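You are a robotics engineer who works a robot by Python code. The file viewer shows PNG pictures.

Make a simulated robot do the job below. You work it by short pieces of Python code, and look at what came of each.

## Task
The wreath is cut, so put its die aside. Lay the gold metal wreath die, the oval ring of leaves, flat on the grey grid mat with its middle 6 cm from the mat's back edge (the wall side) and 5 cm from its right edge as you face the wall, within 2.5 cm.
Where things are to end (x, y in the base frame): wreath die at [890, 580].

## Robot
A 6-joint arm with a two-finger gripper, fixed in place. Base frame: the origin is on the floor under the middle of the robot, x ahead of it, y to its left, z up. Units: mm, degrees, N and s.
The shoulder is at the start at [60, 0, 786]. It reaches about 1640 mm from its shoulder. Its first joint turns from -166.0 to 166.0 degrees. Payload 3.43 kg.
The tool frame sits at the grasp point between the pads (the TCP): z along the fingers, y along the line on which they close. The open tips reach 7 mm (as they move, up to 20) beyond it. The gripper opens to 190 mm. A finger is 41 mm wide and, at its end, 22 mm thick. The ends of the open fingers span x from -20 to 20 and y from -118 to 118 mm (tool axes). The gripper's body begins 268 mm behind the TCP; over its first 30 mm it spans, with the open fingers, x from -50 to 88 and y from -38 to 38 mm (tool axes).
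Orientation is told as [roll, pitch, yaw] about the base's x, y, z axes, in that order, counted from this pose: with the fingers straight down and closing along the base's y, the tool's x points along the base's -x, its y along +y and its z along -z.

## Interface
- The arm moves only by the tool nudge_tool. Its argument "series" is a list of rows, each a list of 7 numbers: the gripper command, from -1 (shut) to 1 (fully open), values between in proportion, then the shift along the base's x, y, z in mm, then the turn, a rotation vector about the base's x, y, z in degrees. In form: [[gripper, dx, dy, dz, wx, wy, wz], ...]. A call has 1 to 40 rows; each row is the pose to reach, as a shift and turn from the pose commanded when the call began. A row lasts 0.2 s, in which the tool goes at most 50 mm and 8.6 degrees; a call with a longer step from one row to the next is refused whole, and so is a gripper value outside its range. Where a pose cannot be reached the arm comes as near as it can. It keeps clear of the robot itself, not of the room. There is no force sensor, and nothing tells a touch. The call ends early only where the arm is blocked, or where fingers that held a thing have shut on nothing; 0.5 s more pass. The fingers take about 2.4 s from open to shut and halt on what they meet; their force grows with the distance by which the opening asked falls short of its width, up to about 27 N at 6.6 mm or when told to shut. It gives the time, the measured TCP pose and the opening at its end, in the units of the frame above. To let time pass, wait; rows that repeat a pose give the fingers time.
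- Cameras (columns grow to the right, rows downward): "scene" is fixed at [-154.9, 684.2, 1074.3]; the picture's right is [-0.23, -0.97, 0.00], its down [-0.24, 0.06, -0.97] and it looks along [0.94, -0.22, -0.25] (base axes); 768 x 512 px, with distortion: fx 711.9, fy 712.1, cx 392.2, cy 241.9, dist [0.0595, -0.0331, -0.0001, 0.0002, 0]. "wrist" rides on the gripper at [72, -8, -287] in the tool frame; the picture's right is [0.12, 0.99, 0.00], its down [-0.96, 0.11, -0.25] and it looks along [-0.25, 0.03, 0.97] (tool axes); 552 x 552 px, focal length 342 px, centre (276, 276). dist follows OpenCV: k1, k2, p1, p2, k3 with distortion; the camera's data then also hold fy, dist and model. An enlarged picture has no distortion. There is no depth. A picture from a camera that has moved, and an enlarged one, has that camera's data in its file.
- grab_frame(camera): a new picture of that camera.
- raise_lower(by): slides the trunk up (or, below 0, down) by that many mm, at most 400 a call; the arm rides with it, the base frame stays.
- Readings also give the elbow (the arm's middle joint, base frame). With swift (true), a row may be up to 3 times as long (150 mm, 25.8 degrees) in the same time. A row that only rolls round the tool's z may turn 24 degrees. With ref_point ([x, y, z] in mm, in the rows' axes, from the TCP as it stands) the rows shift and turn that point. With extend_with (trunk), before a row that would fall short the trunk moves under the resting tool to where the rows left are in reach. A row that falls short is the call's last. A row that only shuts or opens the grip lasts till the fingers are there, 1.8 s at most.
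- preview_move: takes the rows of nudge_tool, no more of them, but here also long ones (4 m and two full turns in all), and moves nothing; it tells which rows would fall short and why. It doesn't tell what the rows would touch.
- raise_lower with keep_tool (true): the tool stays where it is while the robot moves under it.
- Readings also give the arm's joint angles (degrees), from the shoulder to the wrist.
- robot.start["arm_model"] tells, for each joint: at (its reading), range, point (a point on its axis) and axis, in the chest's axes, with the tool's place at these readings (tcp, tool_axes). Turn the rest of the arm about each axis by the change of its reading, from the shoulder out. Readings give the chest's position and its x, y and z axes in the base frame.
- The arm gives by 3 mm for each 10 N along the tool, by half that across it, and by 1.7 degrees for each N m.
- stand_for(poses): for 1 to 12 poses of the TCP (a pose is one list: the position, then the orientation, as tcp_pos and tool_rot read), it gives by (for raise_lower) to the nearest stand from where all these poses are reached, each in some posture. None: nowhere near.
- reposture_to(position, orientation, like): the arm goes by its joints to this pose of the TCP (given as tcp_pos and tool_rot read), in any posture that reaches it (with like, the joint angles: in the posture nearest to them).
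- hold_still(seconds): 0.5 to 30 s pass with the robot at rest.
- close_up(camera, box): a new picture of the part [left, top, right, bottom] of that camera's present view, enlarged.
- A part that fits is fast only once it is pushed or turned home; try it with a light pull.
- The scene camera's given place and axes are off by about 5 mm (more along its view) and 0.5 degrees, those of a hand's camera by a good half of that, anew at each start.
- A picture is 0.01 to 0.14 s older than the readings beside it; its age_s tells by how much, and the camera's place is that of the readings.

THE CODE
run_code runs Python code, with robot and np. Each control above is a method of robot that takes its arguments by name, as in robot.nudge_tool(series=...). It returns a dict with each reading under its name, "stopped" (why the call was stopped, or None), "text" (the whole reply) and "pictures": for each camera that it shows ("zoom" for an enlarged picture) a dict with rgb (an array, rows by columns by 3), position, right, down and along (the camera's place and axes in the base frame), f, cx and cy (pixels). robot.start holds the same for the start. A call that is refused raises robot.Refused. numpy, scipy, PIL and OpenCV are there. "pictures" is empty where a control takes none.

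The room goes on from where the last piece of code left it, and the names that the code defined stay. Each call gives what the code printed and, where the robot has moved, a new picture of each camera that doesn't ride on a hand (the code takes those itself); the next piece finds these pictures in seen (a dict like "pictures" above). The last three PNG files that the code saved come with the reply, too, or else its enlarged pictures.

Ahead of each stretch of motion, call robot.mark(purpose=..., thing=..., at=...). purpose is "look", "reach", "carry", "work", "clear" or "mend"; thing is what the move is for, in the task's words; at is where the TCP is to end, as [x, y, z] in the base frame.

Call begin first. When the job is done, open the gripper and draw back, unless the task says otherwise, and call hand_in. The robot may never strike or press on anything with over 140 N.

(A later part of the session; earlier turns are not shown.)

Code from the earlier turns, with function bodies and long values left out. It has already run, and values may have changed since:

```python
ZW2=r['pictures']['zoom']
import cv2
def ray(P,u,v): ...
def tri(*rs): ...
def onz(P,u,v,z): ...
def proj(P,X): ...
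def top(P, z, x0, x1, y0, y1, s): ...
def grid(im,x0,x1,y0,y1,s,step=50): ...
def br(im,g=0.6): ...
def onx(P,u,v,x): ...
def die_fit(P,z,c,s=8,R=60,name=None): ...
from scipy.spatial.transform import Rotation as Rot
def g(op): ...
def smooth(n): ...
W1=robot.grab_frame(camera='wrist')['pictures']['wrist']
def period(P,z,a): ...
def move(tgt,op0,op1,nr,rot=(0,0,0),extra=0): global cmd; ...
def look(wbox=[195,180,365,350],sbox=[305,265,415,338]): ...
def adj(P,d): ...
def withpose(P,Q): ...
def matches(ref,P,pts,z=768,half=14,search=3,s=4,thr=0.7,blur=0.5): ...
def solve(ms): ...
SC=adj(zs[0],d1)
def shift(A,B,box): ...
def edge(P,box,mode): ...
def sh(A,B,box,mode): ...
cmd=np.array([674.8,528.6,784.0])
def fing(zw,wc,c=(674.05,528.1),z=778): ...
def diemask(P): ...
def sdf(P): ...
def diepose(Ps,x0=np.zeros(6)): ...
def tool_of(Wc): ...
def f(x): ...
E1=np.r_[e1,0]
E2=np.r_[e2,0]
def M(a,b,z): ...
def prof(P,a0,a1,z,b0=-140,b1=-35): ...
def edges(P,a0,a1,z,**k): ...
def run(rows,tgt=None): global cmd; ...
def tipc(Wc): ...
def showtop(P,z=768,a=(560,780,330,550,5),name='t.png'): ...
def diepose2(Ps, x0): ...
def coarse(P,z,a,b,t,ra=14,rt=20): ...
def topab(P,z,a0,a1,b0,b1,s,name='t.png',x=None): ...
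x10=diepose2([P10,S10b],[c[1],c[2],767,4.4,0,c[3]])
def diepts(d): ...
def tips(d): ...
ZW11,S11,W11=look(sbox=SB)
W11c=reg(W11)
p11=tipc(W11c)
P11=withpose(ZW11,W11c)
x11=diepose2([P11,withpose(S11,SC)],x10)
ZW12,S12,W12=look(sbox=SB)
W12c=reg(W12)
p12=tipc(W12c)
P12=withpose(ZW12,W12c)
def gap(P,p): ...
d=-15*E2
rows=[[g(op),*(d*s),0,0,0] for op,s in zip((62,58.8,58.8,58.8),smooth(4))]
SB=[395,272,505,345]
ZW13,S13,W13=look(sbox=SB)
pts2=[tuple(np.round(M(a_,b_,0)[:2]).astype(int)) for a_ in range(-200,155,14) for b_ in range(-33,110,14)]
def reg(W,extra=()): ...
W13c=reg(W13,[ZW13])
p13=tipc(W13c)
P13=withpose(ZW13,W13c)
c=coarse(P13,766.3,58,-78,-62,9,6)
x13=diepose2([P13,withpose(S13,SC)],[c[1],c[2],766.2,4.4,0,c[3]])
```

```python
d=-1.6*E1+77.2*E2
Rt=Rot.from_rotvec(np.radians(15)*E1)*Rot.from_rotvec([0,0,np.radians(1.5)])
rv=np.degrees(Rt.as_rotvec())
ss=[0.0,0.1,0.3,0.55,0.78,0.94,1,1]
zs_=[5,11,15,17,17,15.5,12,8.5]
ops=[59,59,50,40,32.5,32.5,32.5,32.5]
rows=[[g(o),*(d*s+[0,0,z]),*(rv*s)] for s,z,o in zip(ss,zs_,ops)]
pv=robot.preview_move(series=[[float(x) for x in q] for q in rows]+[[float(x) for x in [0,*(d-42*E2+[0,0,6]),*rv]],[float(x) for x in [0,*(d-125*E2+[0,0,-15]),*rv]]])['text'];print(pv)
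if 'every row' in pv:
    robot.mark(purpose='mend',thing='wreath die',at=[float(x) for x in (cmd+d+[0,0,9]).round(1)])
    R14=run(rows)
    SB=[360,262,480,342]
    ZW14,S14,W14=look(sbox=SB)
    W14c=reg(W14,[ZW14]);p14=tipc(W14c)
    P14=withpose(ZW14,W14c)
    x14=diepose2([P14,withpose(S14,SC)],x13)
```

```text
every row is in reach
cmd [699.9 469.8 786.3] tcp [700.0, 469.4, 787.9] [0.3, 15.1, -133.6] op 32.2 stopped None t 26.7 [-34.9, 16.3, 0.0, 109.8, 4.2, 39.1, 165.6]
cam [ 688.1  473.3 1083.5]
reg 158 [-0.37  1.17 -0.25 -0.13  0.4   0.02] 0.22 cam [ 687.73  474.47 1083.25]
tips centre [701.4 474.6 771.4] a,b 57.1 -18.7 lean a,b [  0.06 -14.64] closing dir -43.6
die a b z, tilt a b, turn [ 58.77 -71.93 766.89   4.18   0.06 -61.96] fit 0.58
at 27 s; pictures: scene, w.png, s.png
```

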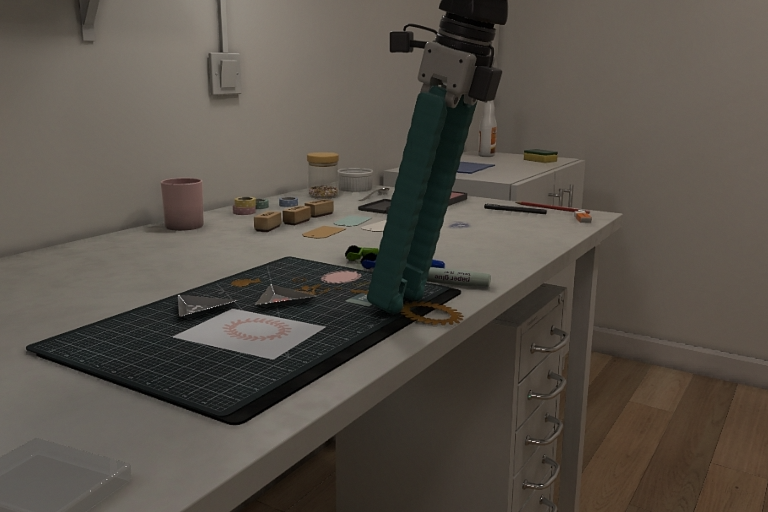

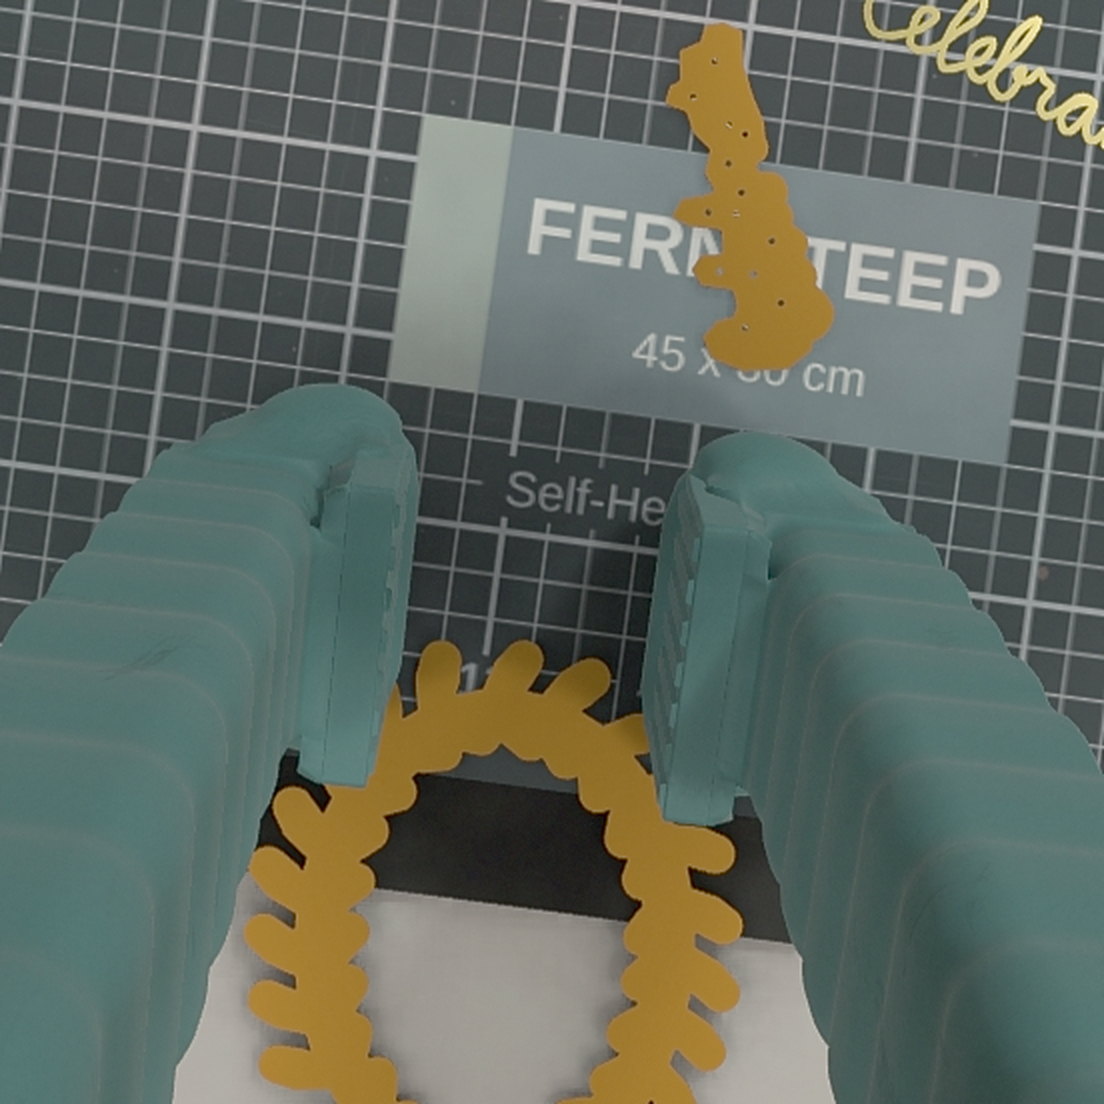

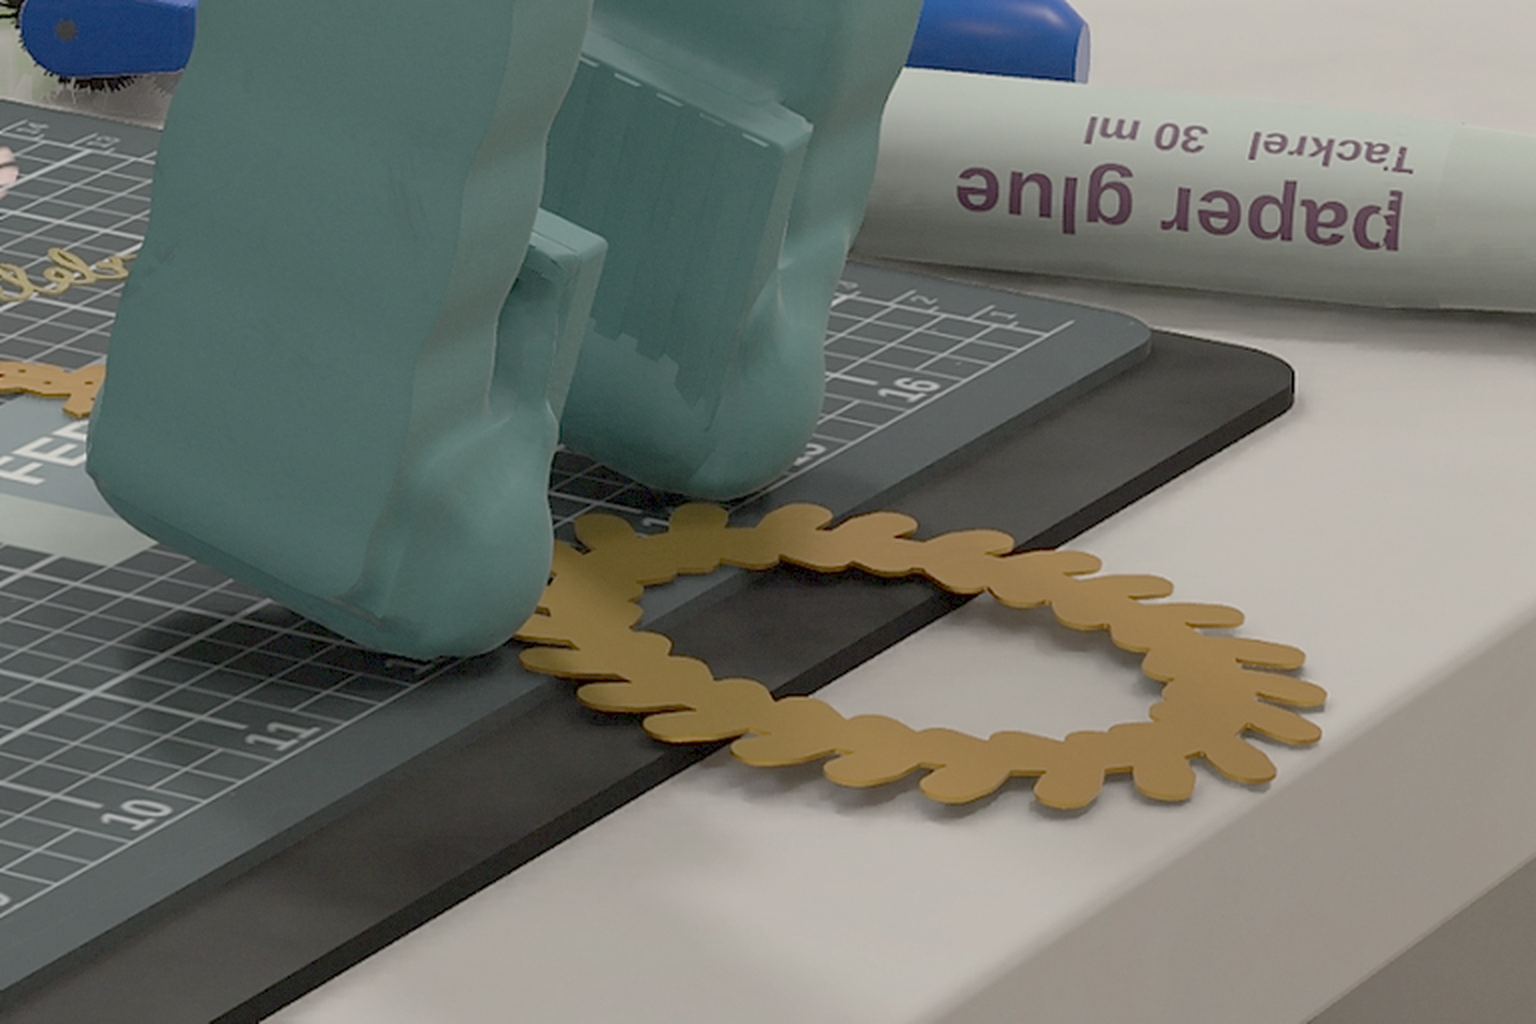

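```python
D=38.8
robot.mark(purpose='work',thing='wreath die',at=[float(x) for x in (cmd-43*E2+[0,0,-1]).round(1)])
rows=[]
for s in smooth(9):
    sb=-31.2-D*s
    rows.append([g(32.5),*(-D*s*E2+[0,0,np.interp(-sb,[46,54],[0,-2.2])]),0,0,0])
R15=run(rows)
SB=[390,268,520,355]
ZW15,S15,W15=look(wbox=[180,195,370,385],sbox=SB)
W15c=reg(W15,[ZW15]);p15=tipc(W15c)
P15=withpose(ZW15,W15c)
c=min(coarse(P15,764.5,58,bb,-62,8,9) for bb in(-104,-88));print(c)
x15=diepose2([P15,withpose(S15,SC)],[c[1],c[2],764.5,3.4,0,c[3]])
print(tips(x15).round(1))
```

```text
cmd [672.6 442.2 784.1] tcp [671.5, 443.3, 786.6] [0.3, 15.1, -133.6] op 32.2 stopped None t 28.8 [-34.3, 13.7, 0.0, 113.9, 4.6, 37.6, 164.7]
cam [ 660.7  445.4 1083.8]
reg 171 [ 0.11  1.67 -1.51 -0.09  0.43  0.11] 0.188 cam [ 660.81  447.07 1082.29]
tips centre [674.7 447.3 770.4] a,b 57.3 -57.0 lean a,b [  0.05 -14.68] closing dir -43.6
(np.float32(1.7698243), np.float64(59.0), np.float64(-87.0), np.float64(-62.0))
die a b z, tilt a b, turn [ 59.41 -87.24 765.61   4.01  -0.3  -61.55] fit 0.46
[[  36.5  -51.1  768. ]
 [  30.5  -60.2  767.4]
 [  25.9  -70.2  766.6]
 [  23.6  -79.7  766. ]
 [  24.2  -89.8  765.2]
 [  26.   -99.6  764.6]
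 [  29.  -108.9  763.9]
 [  35.9 -118.8  763.3]
 [  45.2 -126.1  762.8]
 [  55.7 -130.7  762.5]
 [  68.  -129.5  762.7]
 [  78.4 -125.1  763.1]
 [  86.2 -118.5  763.6]
 [  92.2 -107.8  764.3]
 [  94.7  -97.8  765.1]
 [  95.5  -88.8  765.7]
 [  94.3  -78.7  766.4]
 [  91.4  -68.   767.1]
 [  87.4  -60.1  767.7]
 [  79.6  -51.4  768.2]
 [  68.8  -44.5  768.7]
 [  58.   -43.1  768.7]
 [  47.7  -45.1  768.5]]
at 29 s; pictures: scene, w.png, s.png
```

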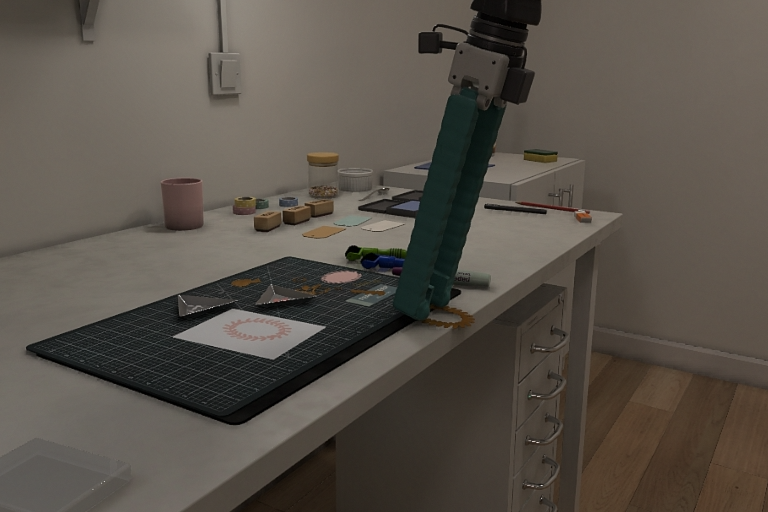

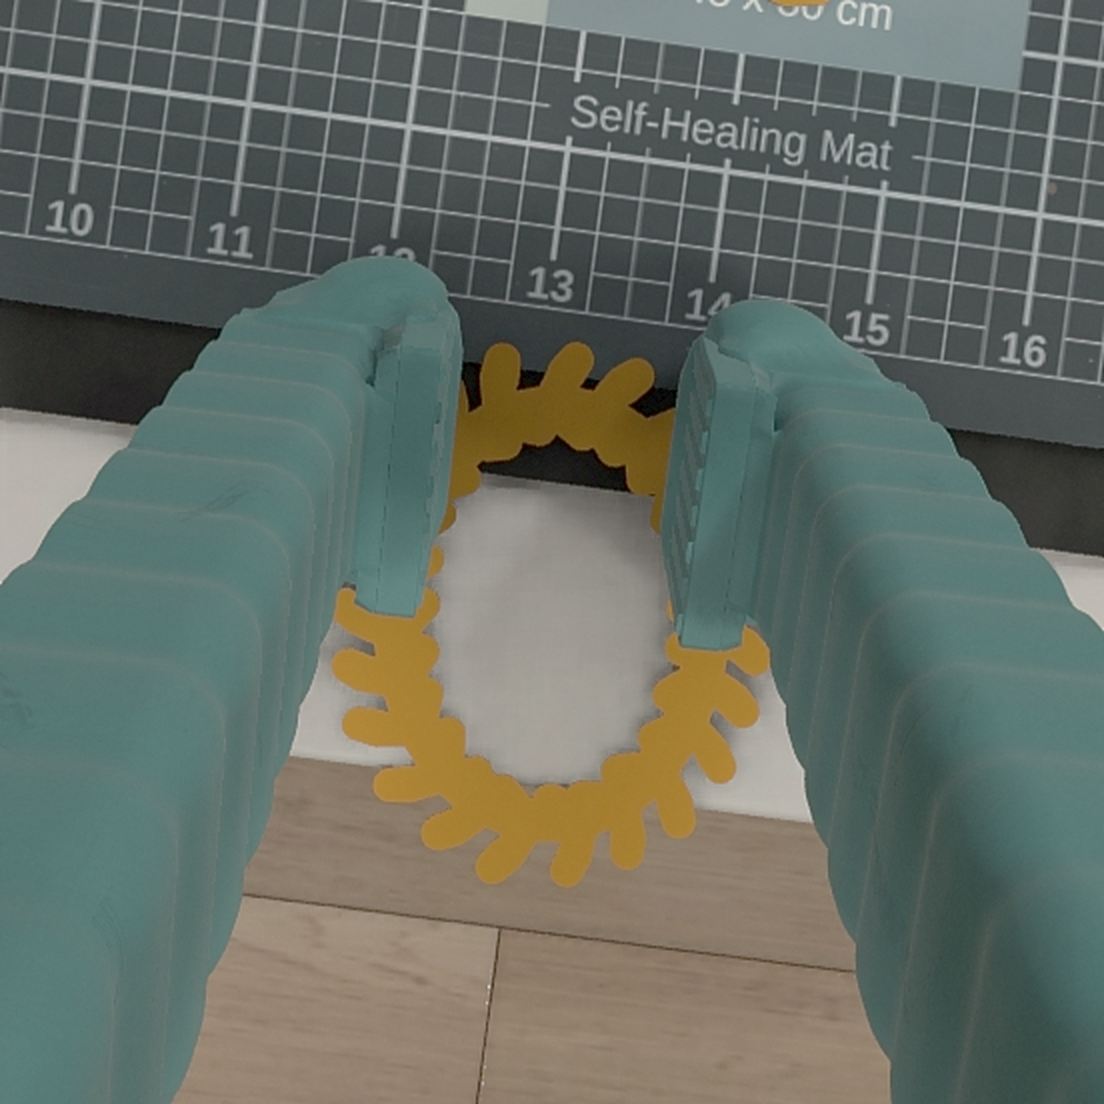

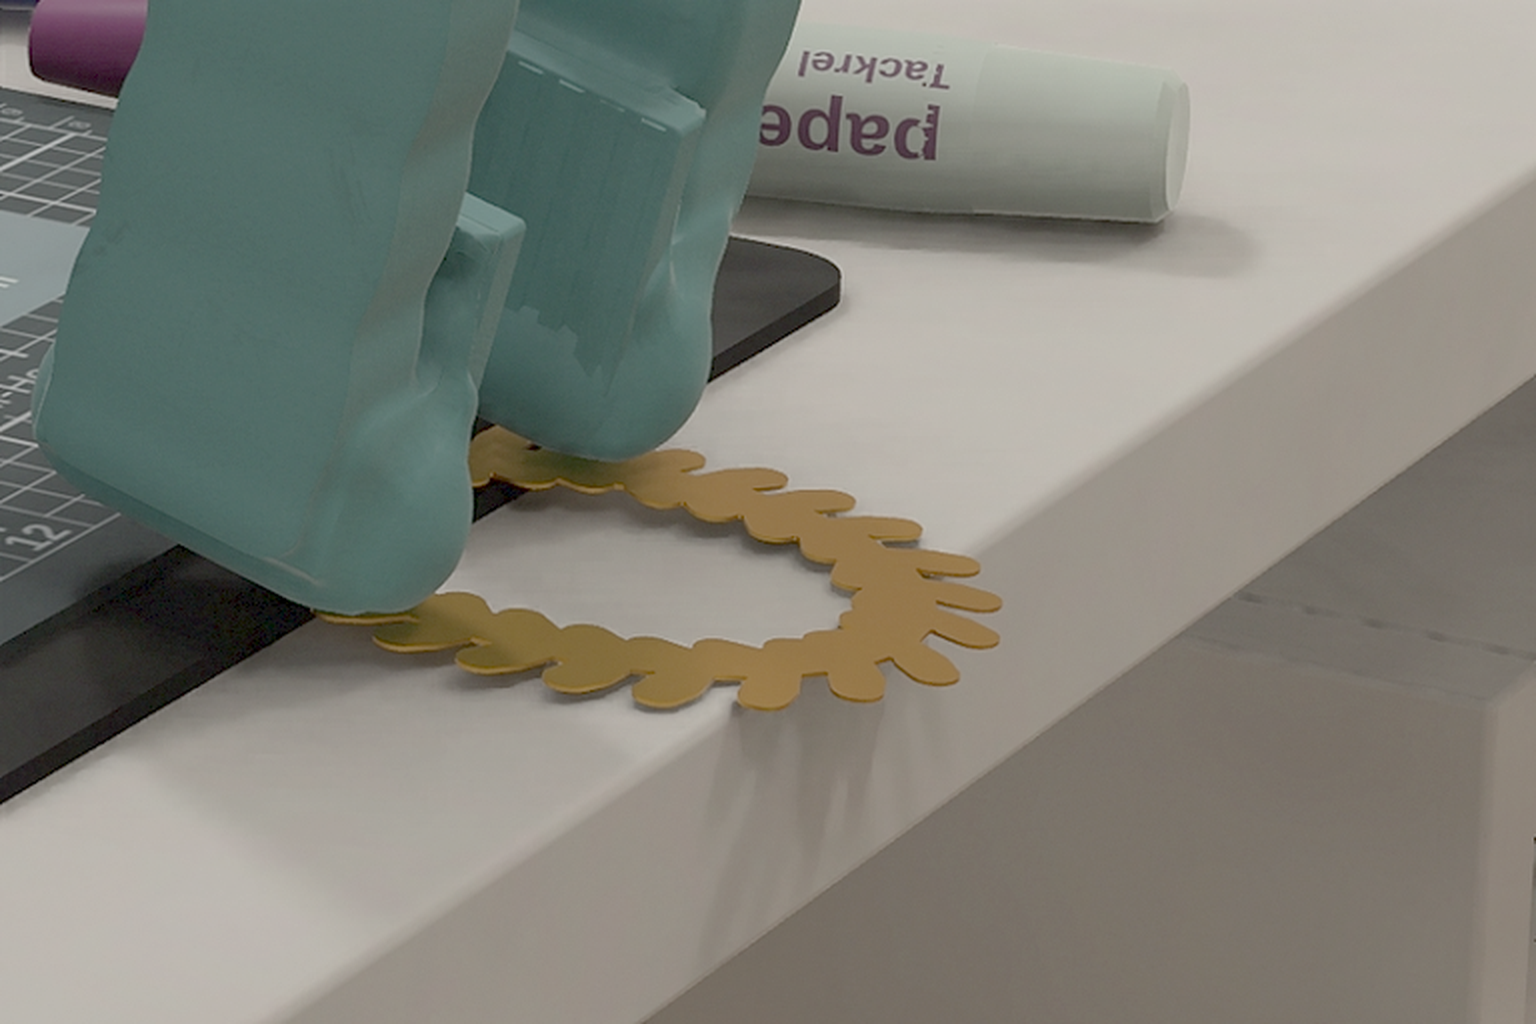

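```python
d=2.2*E1-2.3*E2
robot.mark(purpose='mend',thing='wreath die',at=[float(x) for x in (cmd+d+[0,0,-1.5]).round(1)])
rows=[[g(32.5),*(d*0+[0,0,3.5]),0,0,0],[g(57),*(d*.5+[0,0,4.2]),0,0,0],[g(57),*(d+[0,0,4]),0,0,0],[g(57),*(d+[0,0,2.5]),0,0,0],[g(57),*(d+[0,0,-0.5]),0,0,0],[g(57),*(d+[0,0,-3.1]),0,0,0]]
R16=run(rows)
WB=[180,195,370,385]
ZW16,S16,W16=look(wbox=WB,sbox=SB)
W16c=reg(W16,[ZW16]);p16=tipc(W16c)
P16=withpose(ZW16,W16c)
x16=diepose2([P16,withpose(S16,SC)],x15)
```

```text
cmd [672.5 439.1 781. ] tcp [671.2, 438.1, 784.6] [0.1, 15.0, -133.6] op 56.9 stopped None t 30.2 [-33.9, 13.7, 0.0, 114.2, 5.0, 37.4, 164.0]
cam [ 661.9  441.5 1082.3]
reg 169 [-0.14  1.27 -2.41 -0.1   0.35 -0.  ] 0.194 cam [ 661.76  442.77 1079.89]
tips centre [674.9 443.1 768. ] a,b 60.4 -59.8 lean a,b [  0.16 -14.6 ] closing dir -43.6
die a b z, tilt a b, turn [ 59.51 -87.24 766.09   3.73  -1.76 -61.58] fit 0.52
at 30 s; pictures: scene, w.png, s.png
```

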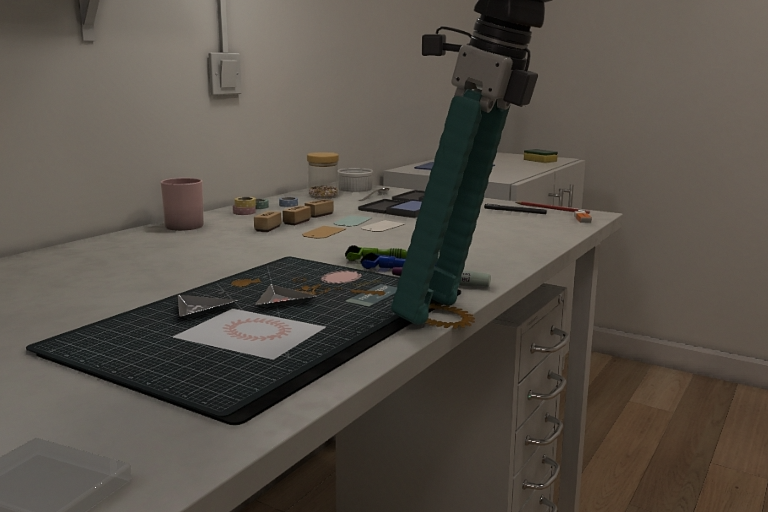

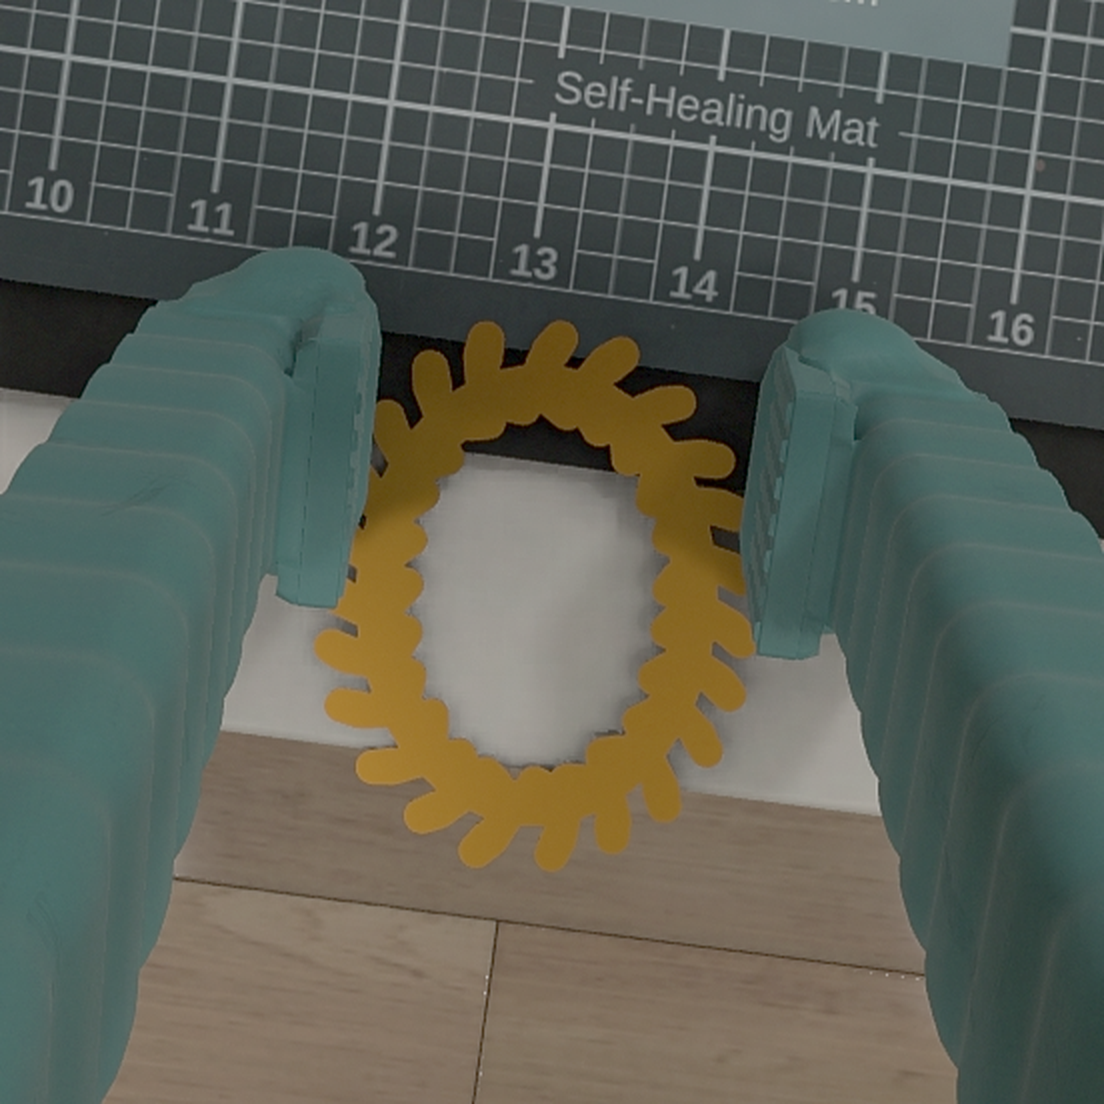

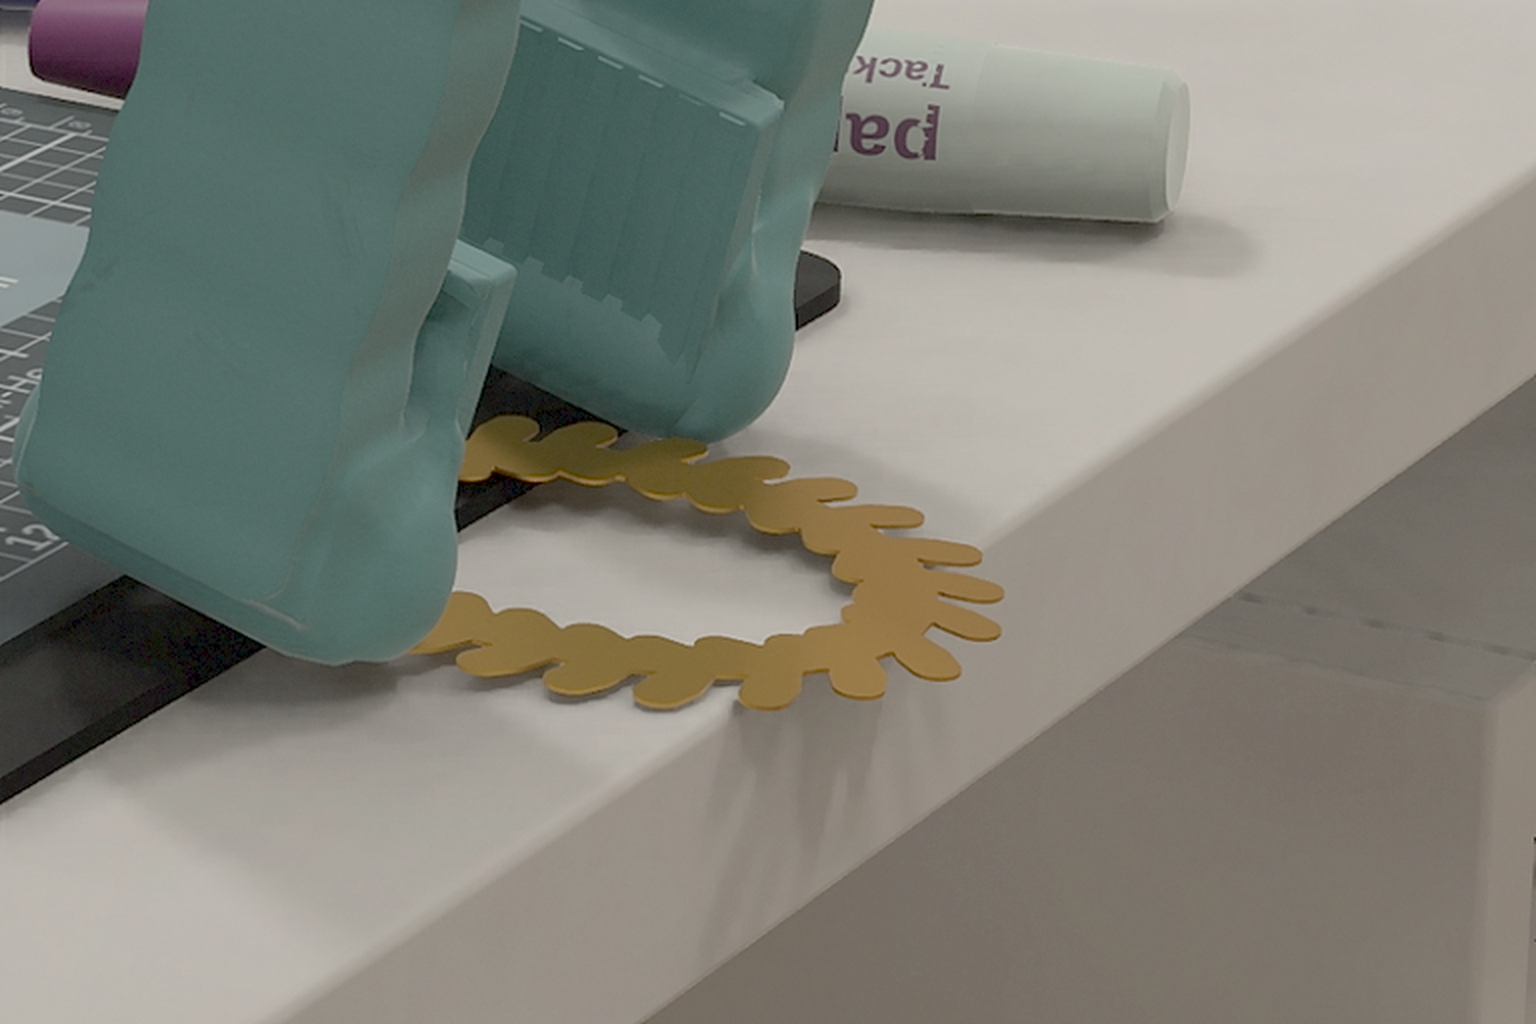

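```python
D=19.5
robot.mark(purpose='work',thing='wreath die',at=[float(x) for x in (cmd-D*E2+[0,0,1]).round(1)])
rows=[[g(57),*(-D*s*E2-0.6*s*E1+[0,0,0.5*np.sin(np.pi*min(1,(i+1)/8))]),0,0,0] for i,s in enumerate(smooth(8))]
R17=run(rows)
SB=[405,272,535,359]
ZW17,S17,W17=look(wbox=WB,sbox=SB)
W17c=reg(W17,[ZW17]);p17=tipc(W17c)
P17=withpose(ZW17,W17c)
c=min(coarse(P17,764.5,59,bb,-62,7,9) for bb in(-105,-92));print(c)
x17=diepose2([P17,withpose(S17,SC)],[c[1],c[2],764.5,3.4,0,c[3]])
print(tips(x17).round(1))
```

```text
cmd [658.3 425.6 781. ] tcp [658.1, 426.8, 783.0] [0.2, 15.1, -133.6] op 57.3 stopped None t 32.1 [-33.7, 12.4, 0.0, 116.3, 5.0, 36.5, 163.7]
cam [ 646.8  429.  1079.4]
reg 166 [ 0.92  1.58 -0.75 -0.07  0.41  0.05] 0.189 cam [ 647.72  430.58 1078.65]
tips centre [661.5 431.  766.8] a,b 59.4 -77.8 lean a,b [  0.09 -14.68] closing dir -43.6
(np.float32(1.5634516), np.float64(60.0), np.float64(-92.0), np.float64(-62.0))
die a b z, tilt a b, turn [ 59.86 -91.76 764.84   3.23  -0.11 -61.7 ] fit 0.42
[[  37.   -55.6  766.8]
 [  31.   -64.6  766.3]
 [  26.4  -74.6  765.7]
 [  24.   -84.2  765.2]
 [  24.6  -94.2  764.6]
 [  26.4 -104.   764.1]
 [  29.4 -113.4  763.6]
 [  36.2 -123.3  763. ]
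 [  45.5 -130.6  762.6]
 [  56.  -135.2  762.4]
 [  68.4 -134.1  762.5]
 [  78.7 -129.7  762.7]
 [  86.6 -123.1  763.1]
 [  92.6 -112.4  763.7]
 [  95.1 -102.5  764.3]
 [  96.   -93.4  764.8]
 [  94.7  -83.3  765.4]
 [  91.9  -72.6  766. ]
 [  87.9  -64.7  766.4]
 [  80.1  -55.9  766.9]
 [  69.4  -49.   767.3]
 [  58.6  -47.5  767.3]
 [  48.3  -49.6  767.2]]
at 32 s; pictures: scene, w.png, s.png
```

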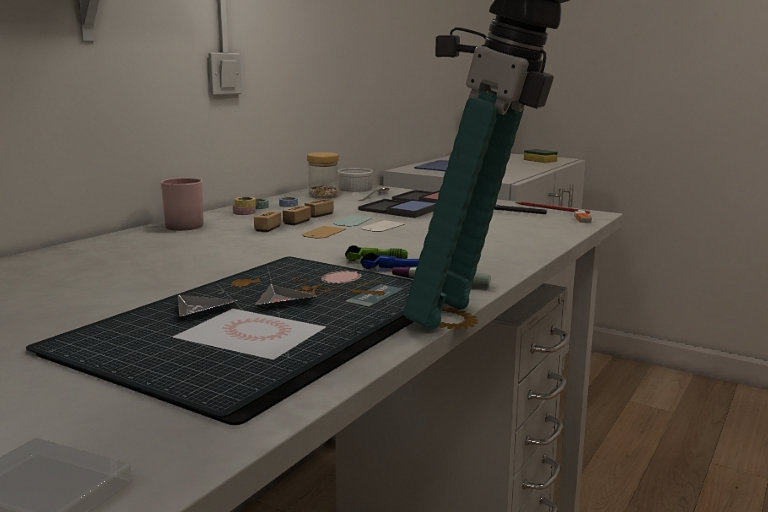

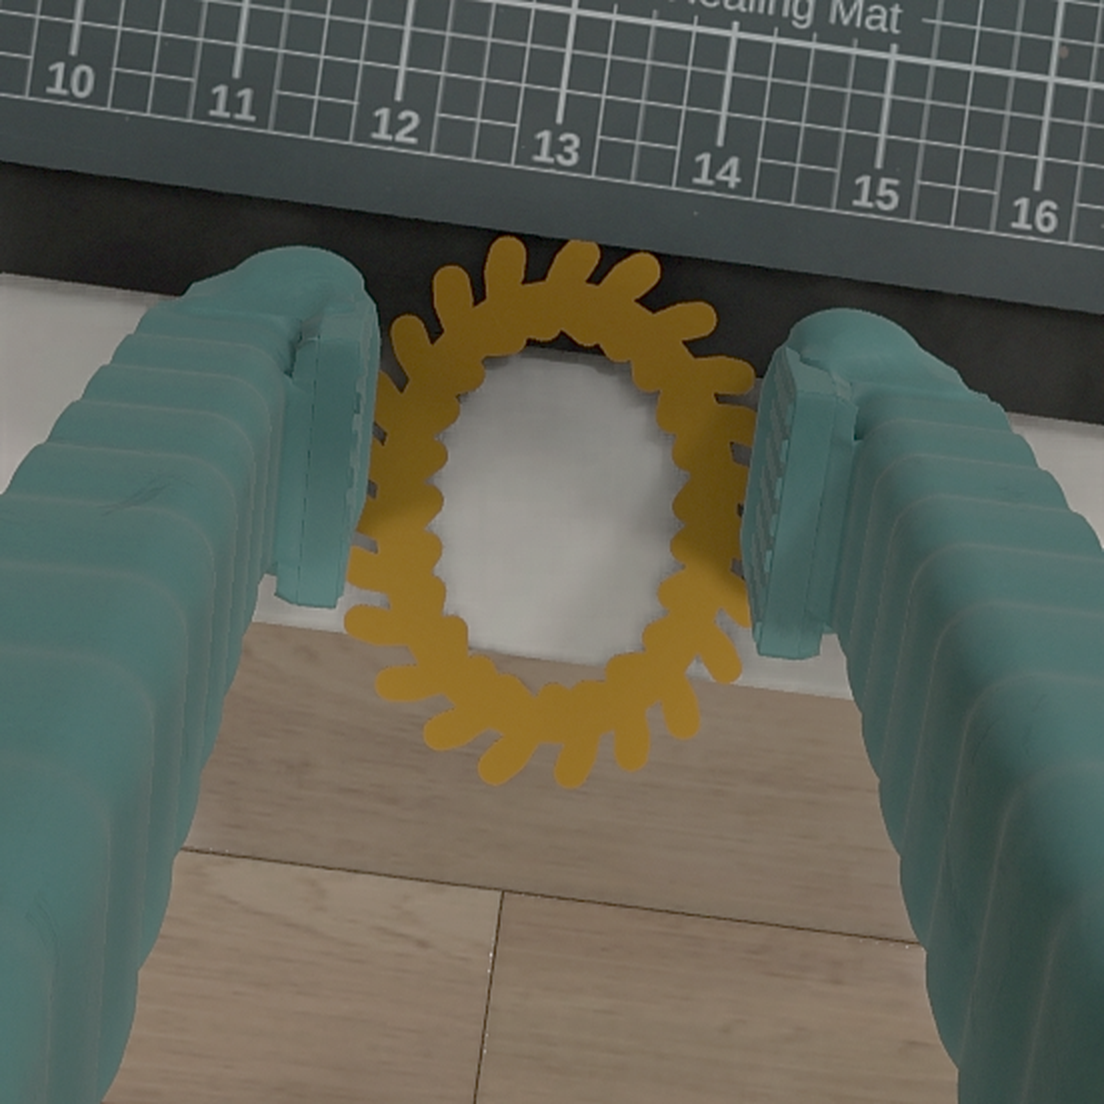

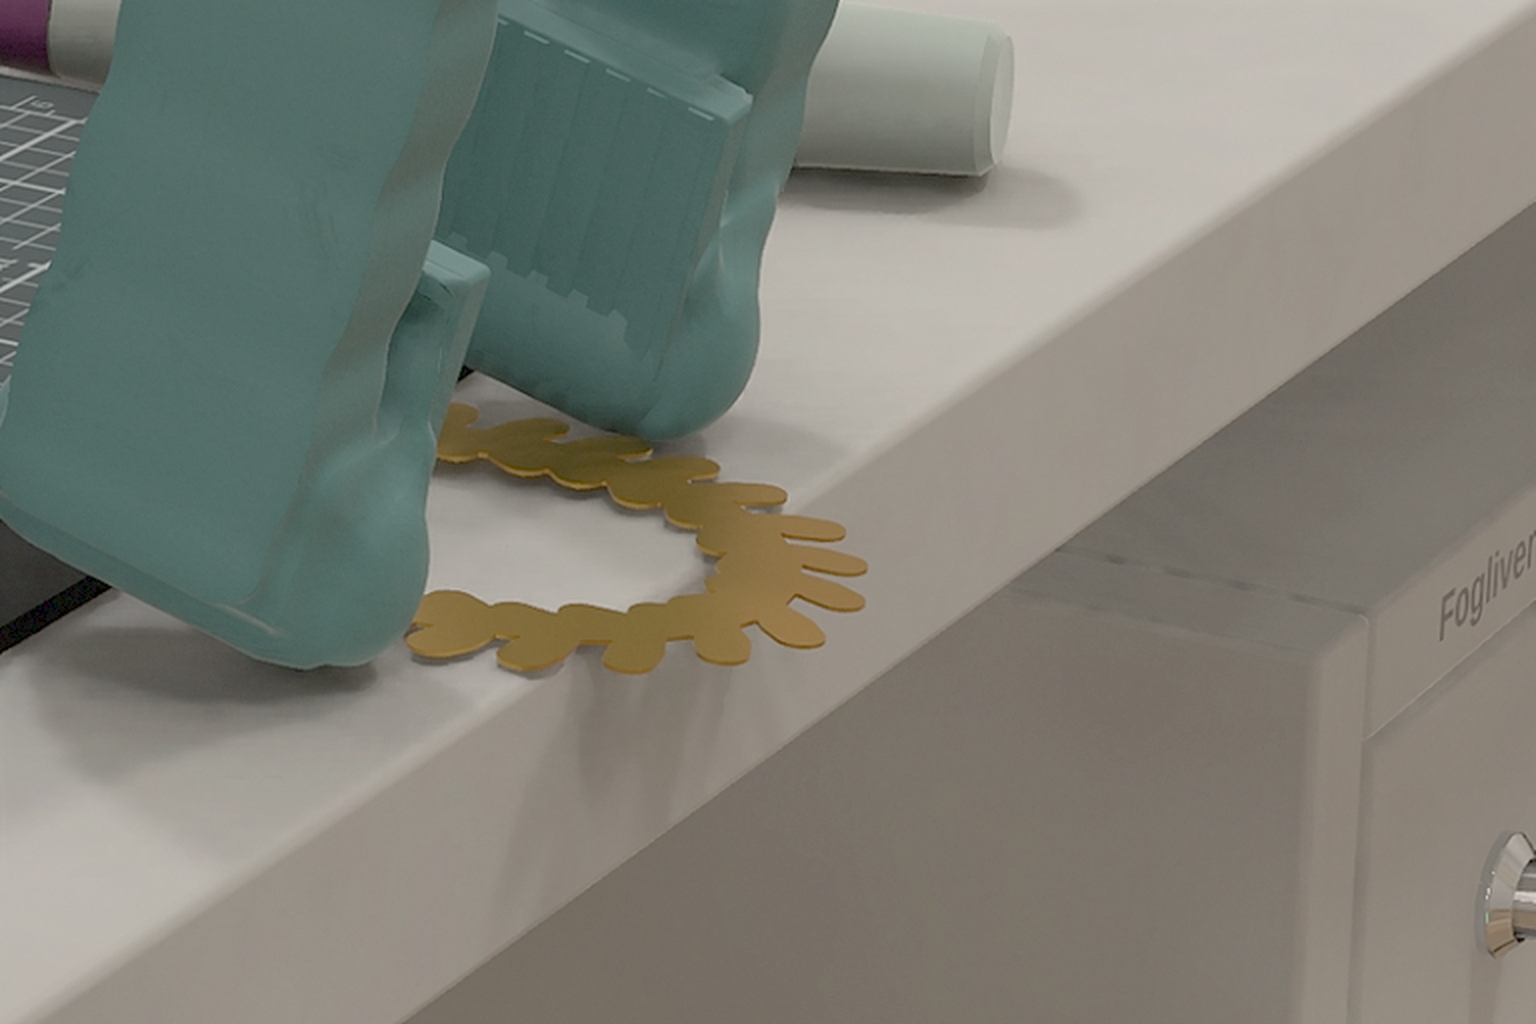

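```python
X=diepts(x17)
for lim in(-116,-118.3,-120):
    k=X[:,1]<lim;print(lim,X[k][X[k,0].argmin()].round(1),X[k][X[k,0].argmax()].round(1))
k=X[:,1]<-118;ac=(X[k,0].min()+X[k,0].max())/2
tgt=np.array([646.7,413.8,763.8])+(ac-59.0)*E1-36.4*E2
d=tgt-cmd;da,db=d@E1,d@E2;print(da,db,d[2])
prof_=[(0.02,4.5,0.02,60),(0.2,6.5,0.2,66),(0.5,6.5,0.5,66),(0.8,4.5,0.8,66),(1.0,0,0.97,66),(1.05,-7,1,66),(1.04,-14,1,62),(1.0,d[2],1,62)]
rows=[[g(o),*(da*min(s,1)*E1+db*s*E2+[0,0,z]),*(-rv*q)] for s,z,q,o in prof_]
pv=robot.preview_move(series=[[float(x) for x in q] for q in rows])['text'];print(pv)
if 'every row' in pv:
    robot.mark(purpose='reach',thing='wreath die',at=[float(x) for x in tgt.round(1)])
    R18=run(rows)
    SB=[415,280,545,367];WB=[180,150,370,340]
    ZW18,S18,W18=look(wbox=WB,sbox=SB)
    W18c=reg(W18,[ZW18]);p18=tipc(W18c)
    P18=withpose(ZW18,W18c)
    x18=diepose2([P18,withpose(S18,SC)],x17)
```

```text
-116 [  35.3 -121.7  763.1] [  87.4 -121.2  763.2]
-118.3 [  35.3 -121.7  763.1] [  87.4 -121.2  763.2]
-120 [  35.3 -121.7  763.1] [  87.4 -121.2  763.2]
2.406903271861527 -52.994780856629106 -17.22000000000014
every row is in reach
cmd [622.8 386.3 763.8] tcp [621.4, 385.5, 765.2] [0.0, -0.1, -135.0] op 62.2 stopped None t 34.2 [-34.5, 16.3, 0.0, 110.9, -0.1, 52.9, 169.4]
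cam [ 665.5  442.3 1053. ]
reg 91 [-0.86  0.45 -1.21  0.01  0.12  0.05] 0.088 cam [ 664.64  442.75 1051.79]
tips centre [620.3 385.7 748.2] a,b 62.0 -139.0 lean a,b [-0.06  0.23] closing dir -44.9
die a b z, tilt a b, turn [ 59.35 -91.95 765.03   3.35   0.11 -62.28] fit 0.48
at 34 s; pictures: scene, w.png, s.png
```

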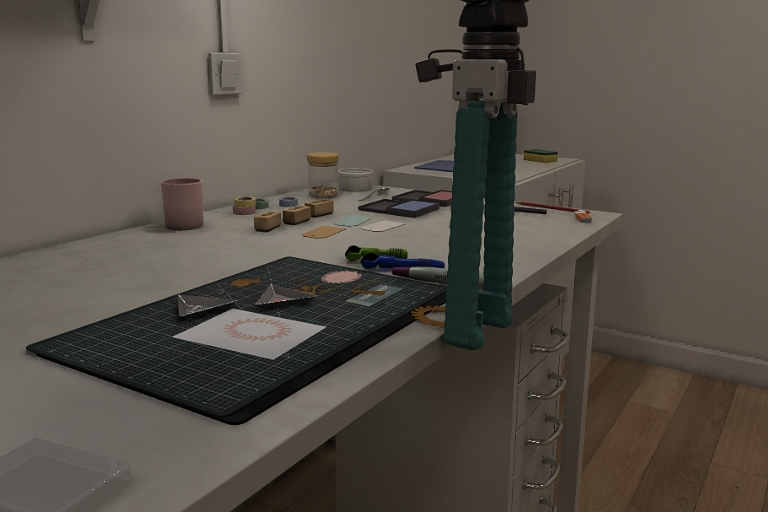

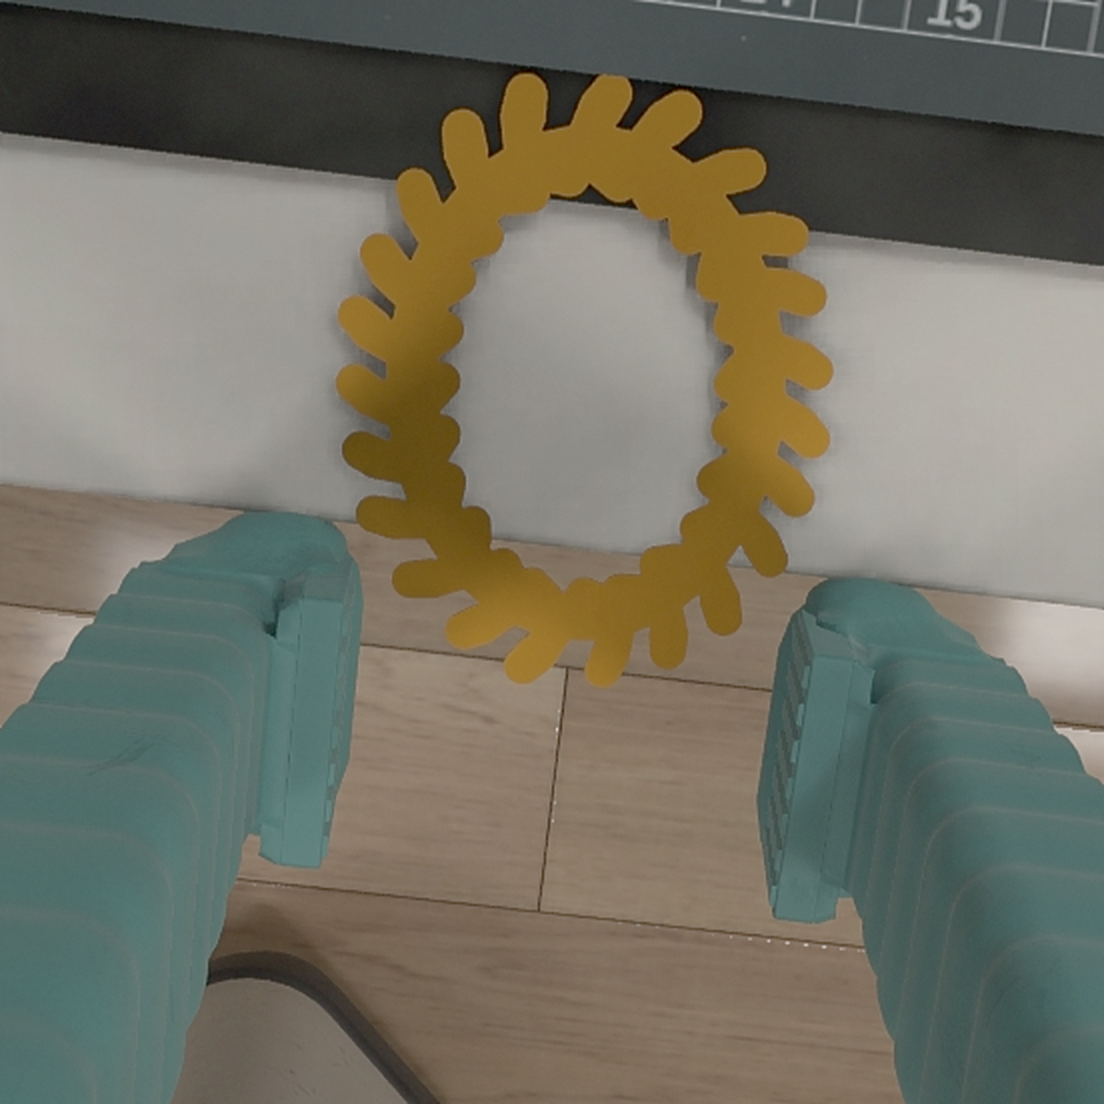

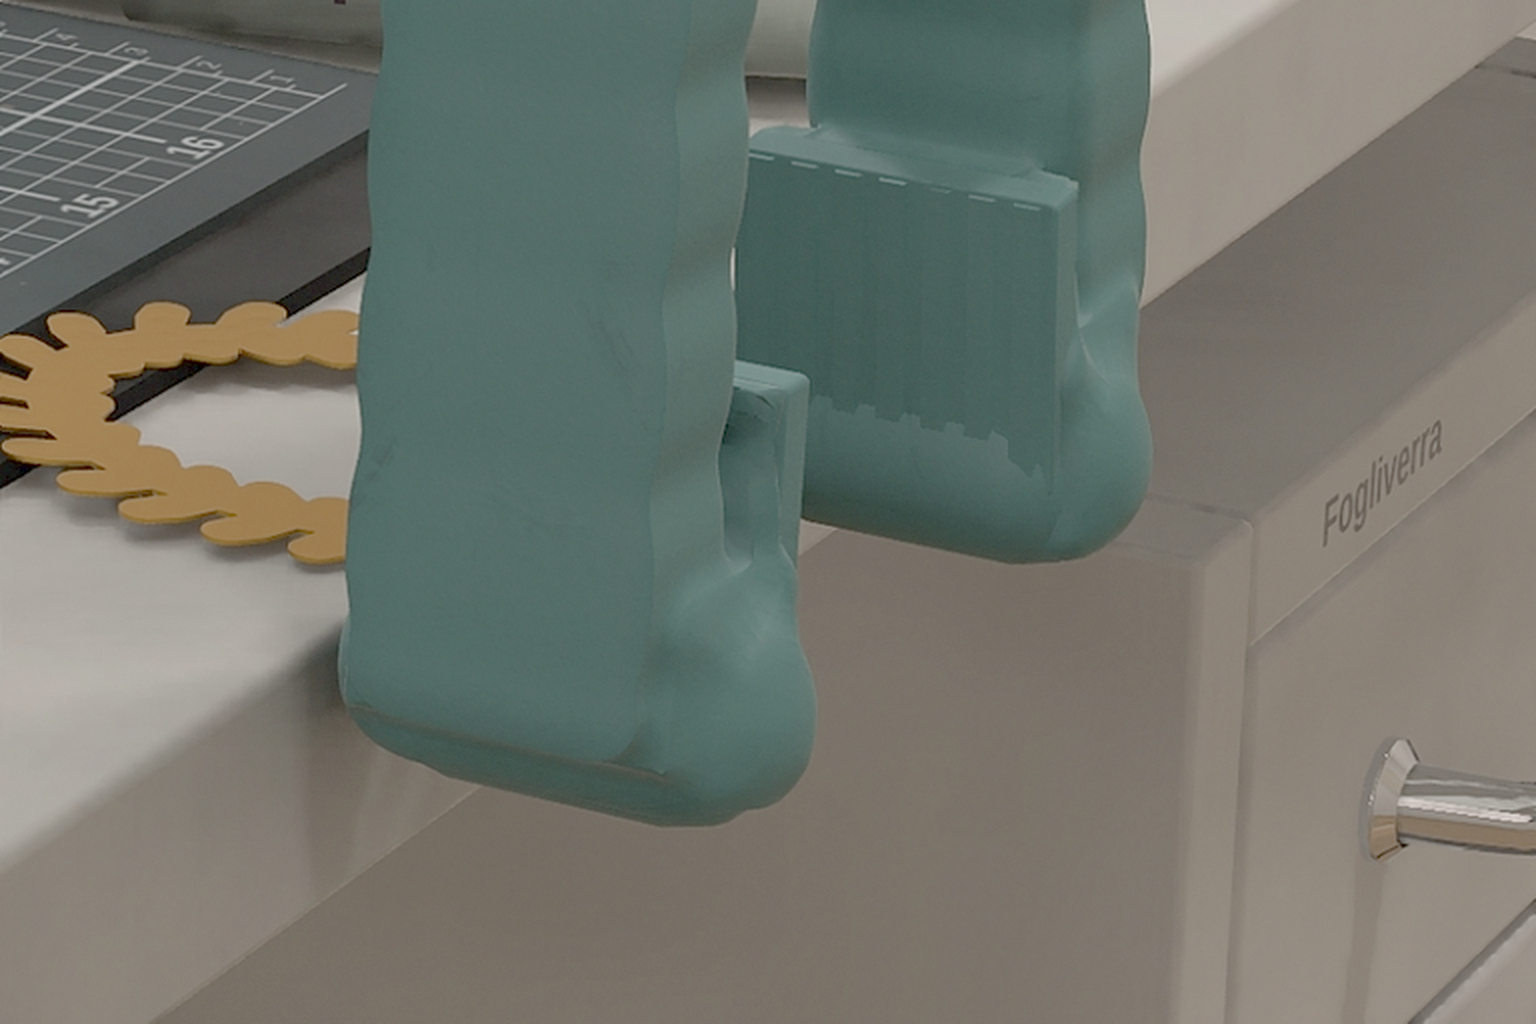

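```python
X=diepts(x18);k=X[:,1]<-119.5;print(X[k][X[k,0].argmin()].round(1),X[k][X[k,0].argmax()].round(1))
ac=(X[k,0].min()+X[k,0].max())/2
d=(ac-62.0)*E1-0.6*E2
rows=[[g(55),*(d*.6),0,0,0],[g(47),*d,0,0,0],[g(47),*d,0,0,0]]
R19=run(rows)
SB=[402,280,532,367]
ZW19,S19,W19=look(wbox=WB,sbox=SB)
W19c=reg(W19,[ZW19]);p19=tipc(W19c)
P19=withpose(ZW19,W19c)
x19=diepose2([P19,withpose(S19,SC)],x18)
```

```text
[  34.5 -121.6  763.3] [  86.6 -121.6  763.2]
cmd [621.3 386.9 763.8] tcp [620.0, 386.7, 763.7] [0.1, -0.2, -135.0] op 46.1 stopped None t 35.7 [-34.7, 16.4, 0.0, 110.9, -0.2, 53.0, 169.7]
cam [ 665.8  444.  1051.2]
reg 6 [-143.8  -123.17 -109.85   28.19  -29.26   -1.91] 0.115 cam [522.   320.83 941.35]
tips centre [635.8 409.1 664.4] a,b 56.5 -111.5 lean a,b [ -2.26 -37.1 ] closing dir -47.4
die a b z, tilt a b, turn [ 57.16 -88.26 765.53   3.41   0.07 -64.53] fit 0.22
at 36 s; pictures: scene, w.png, s.png
```

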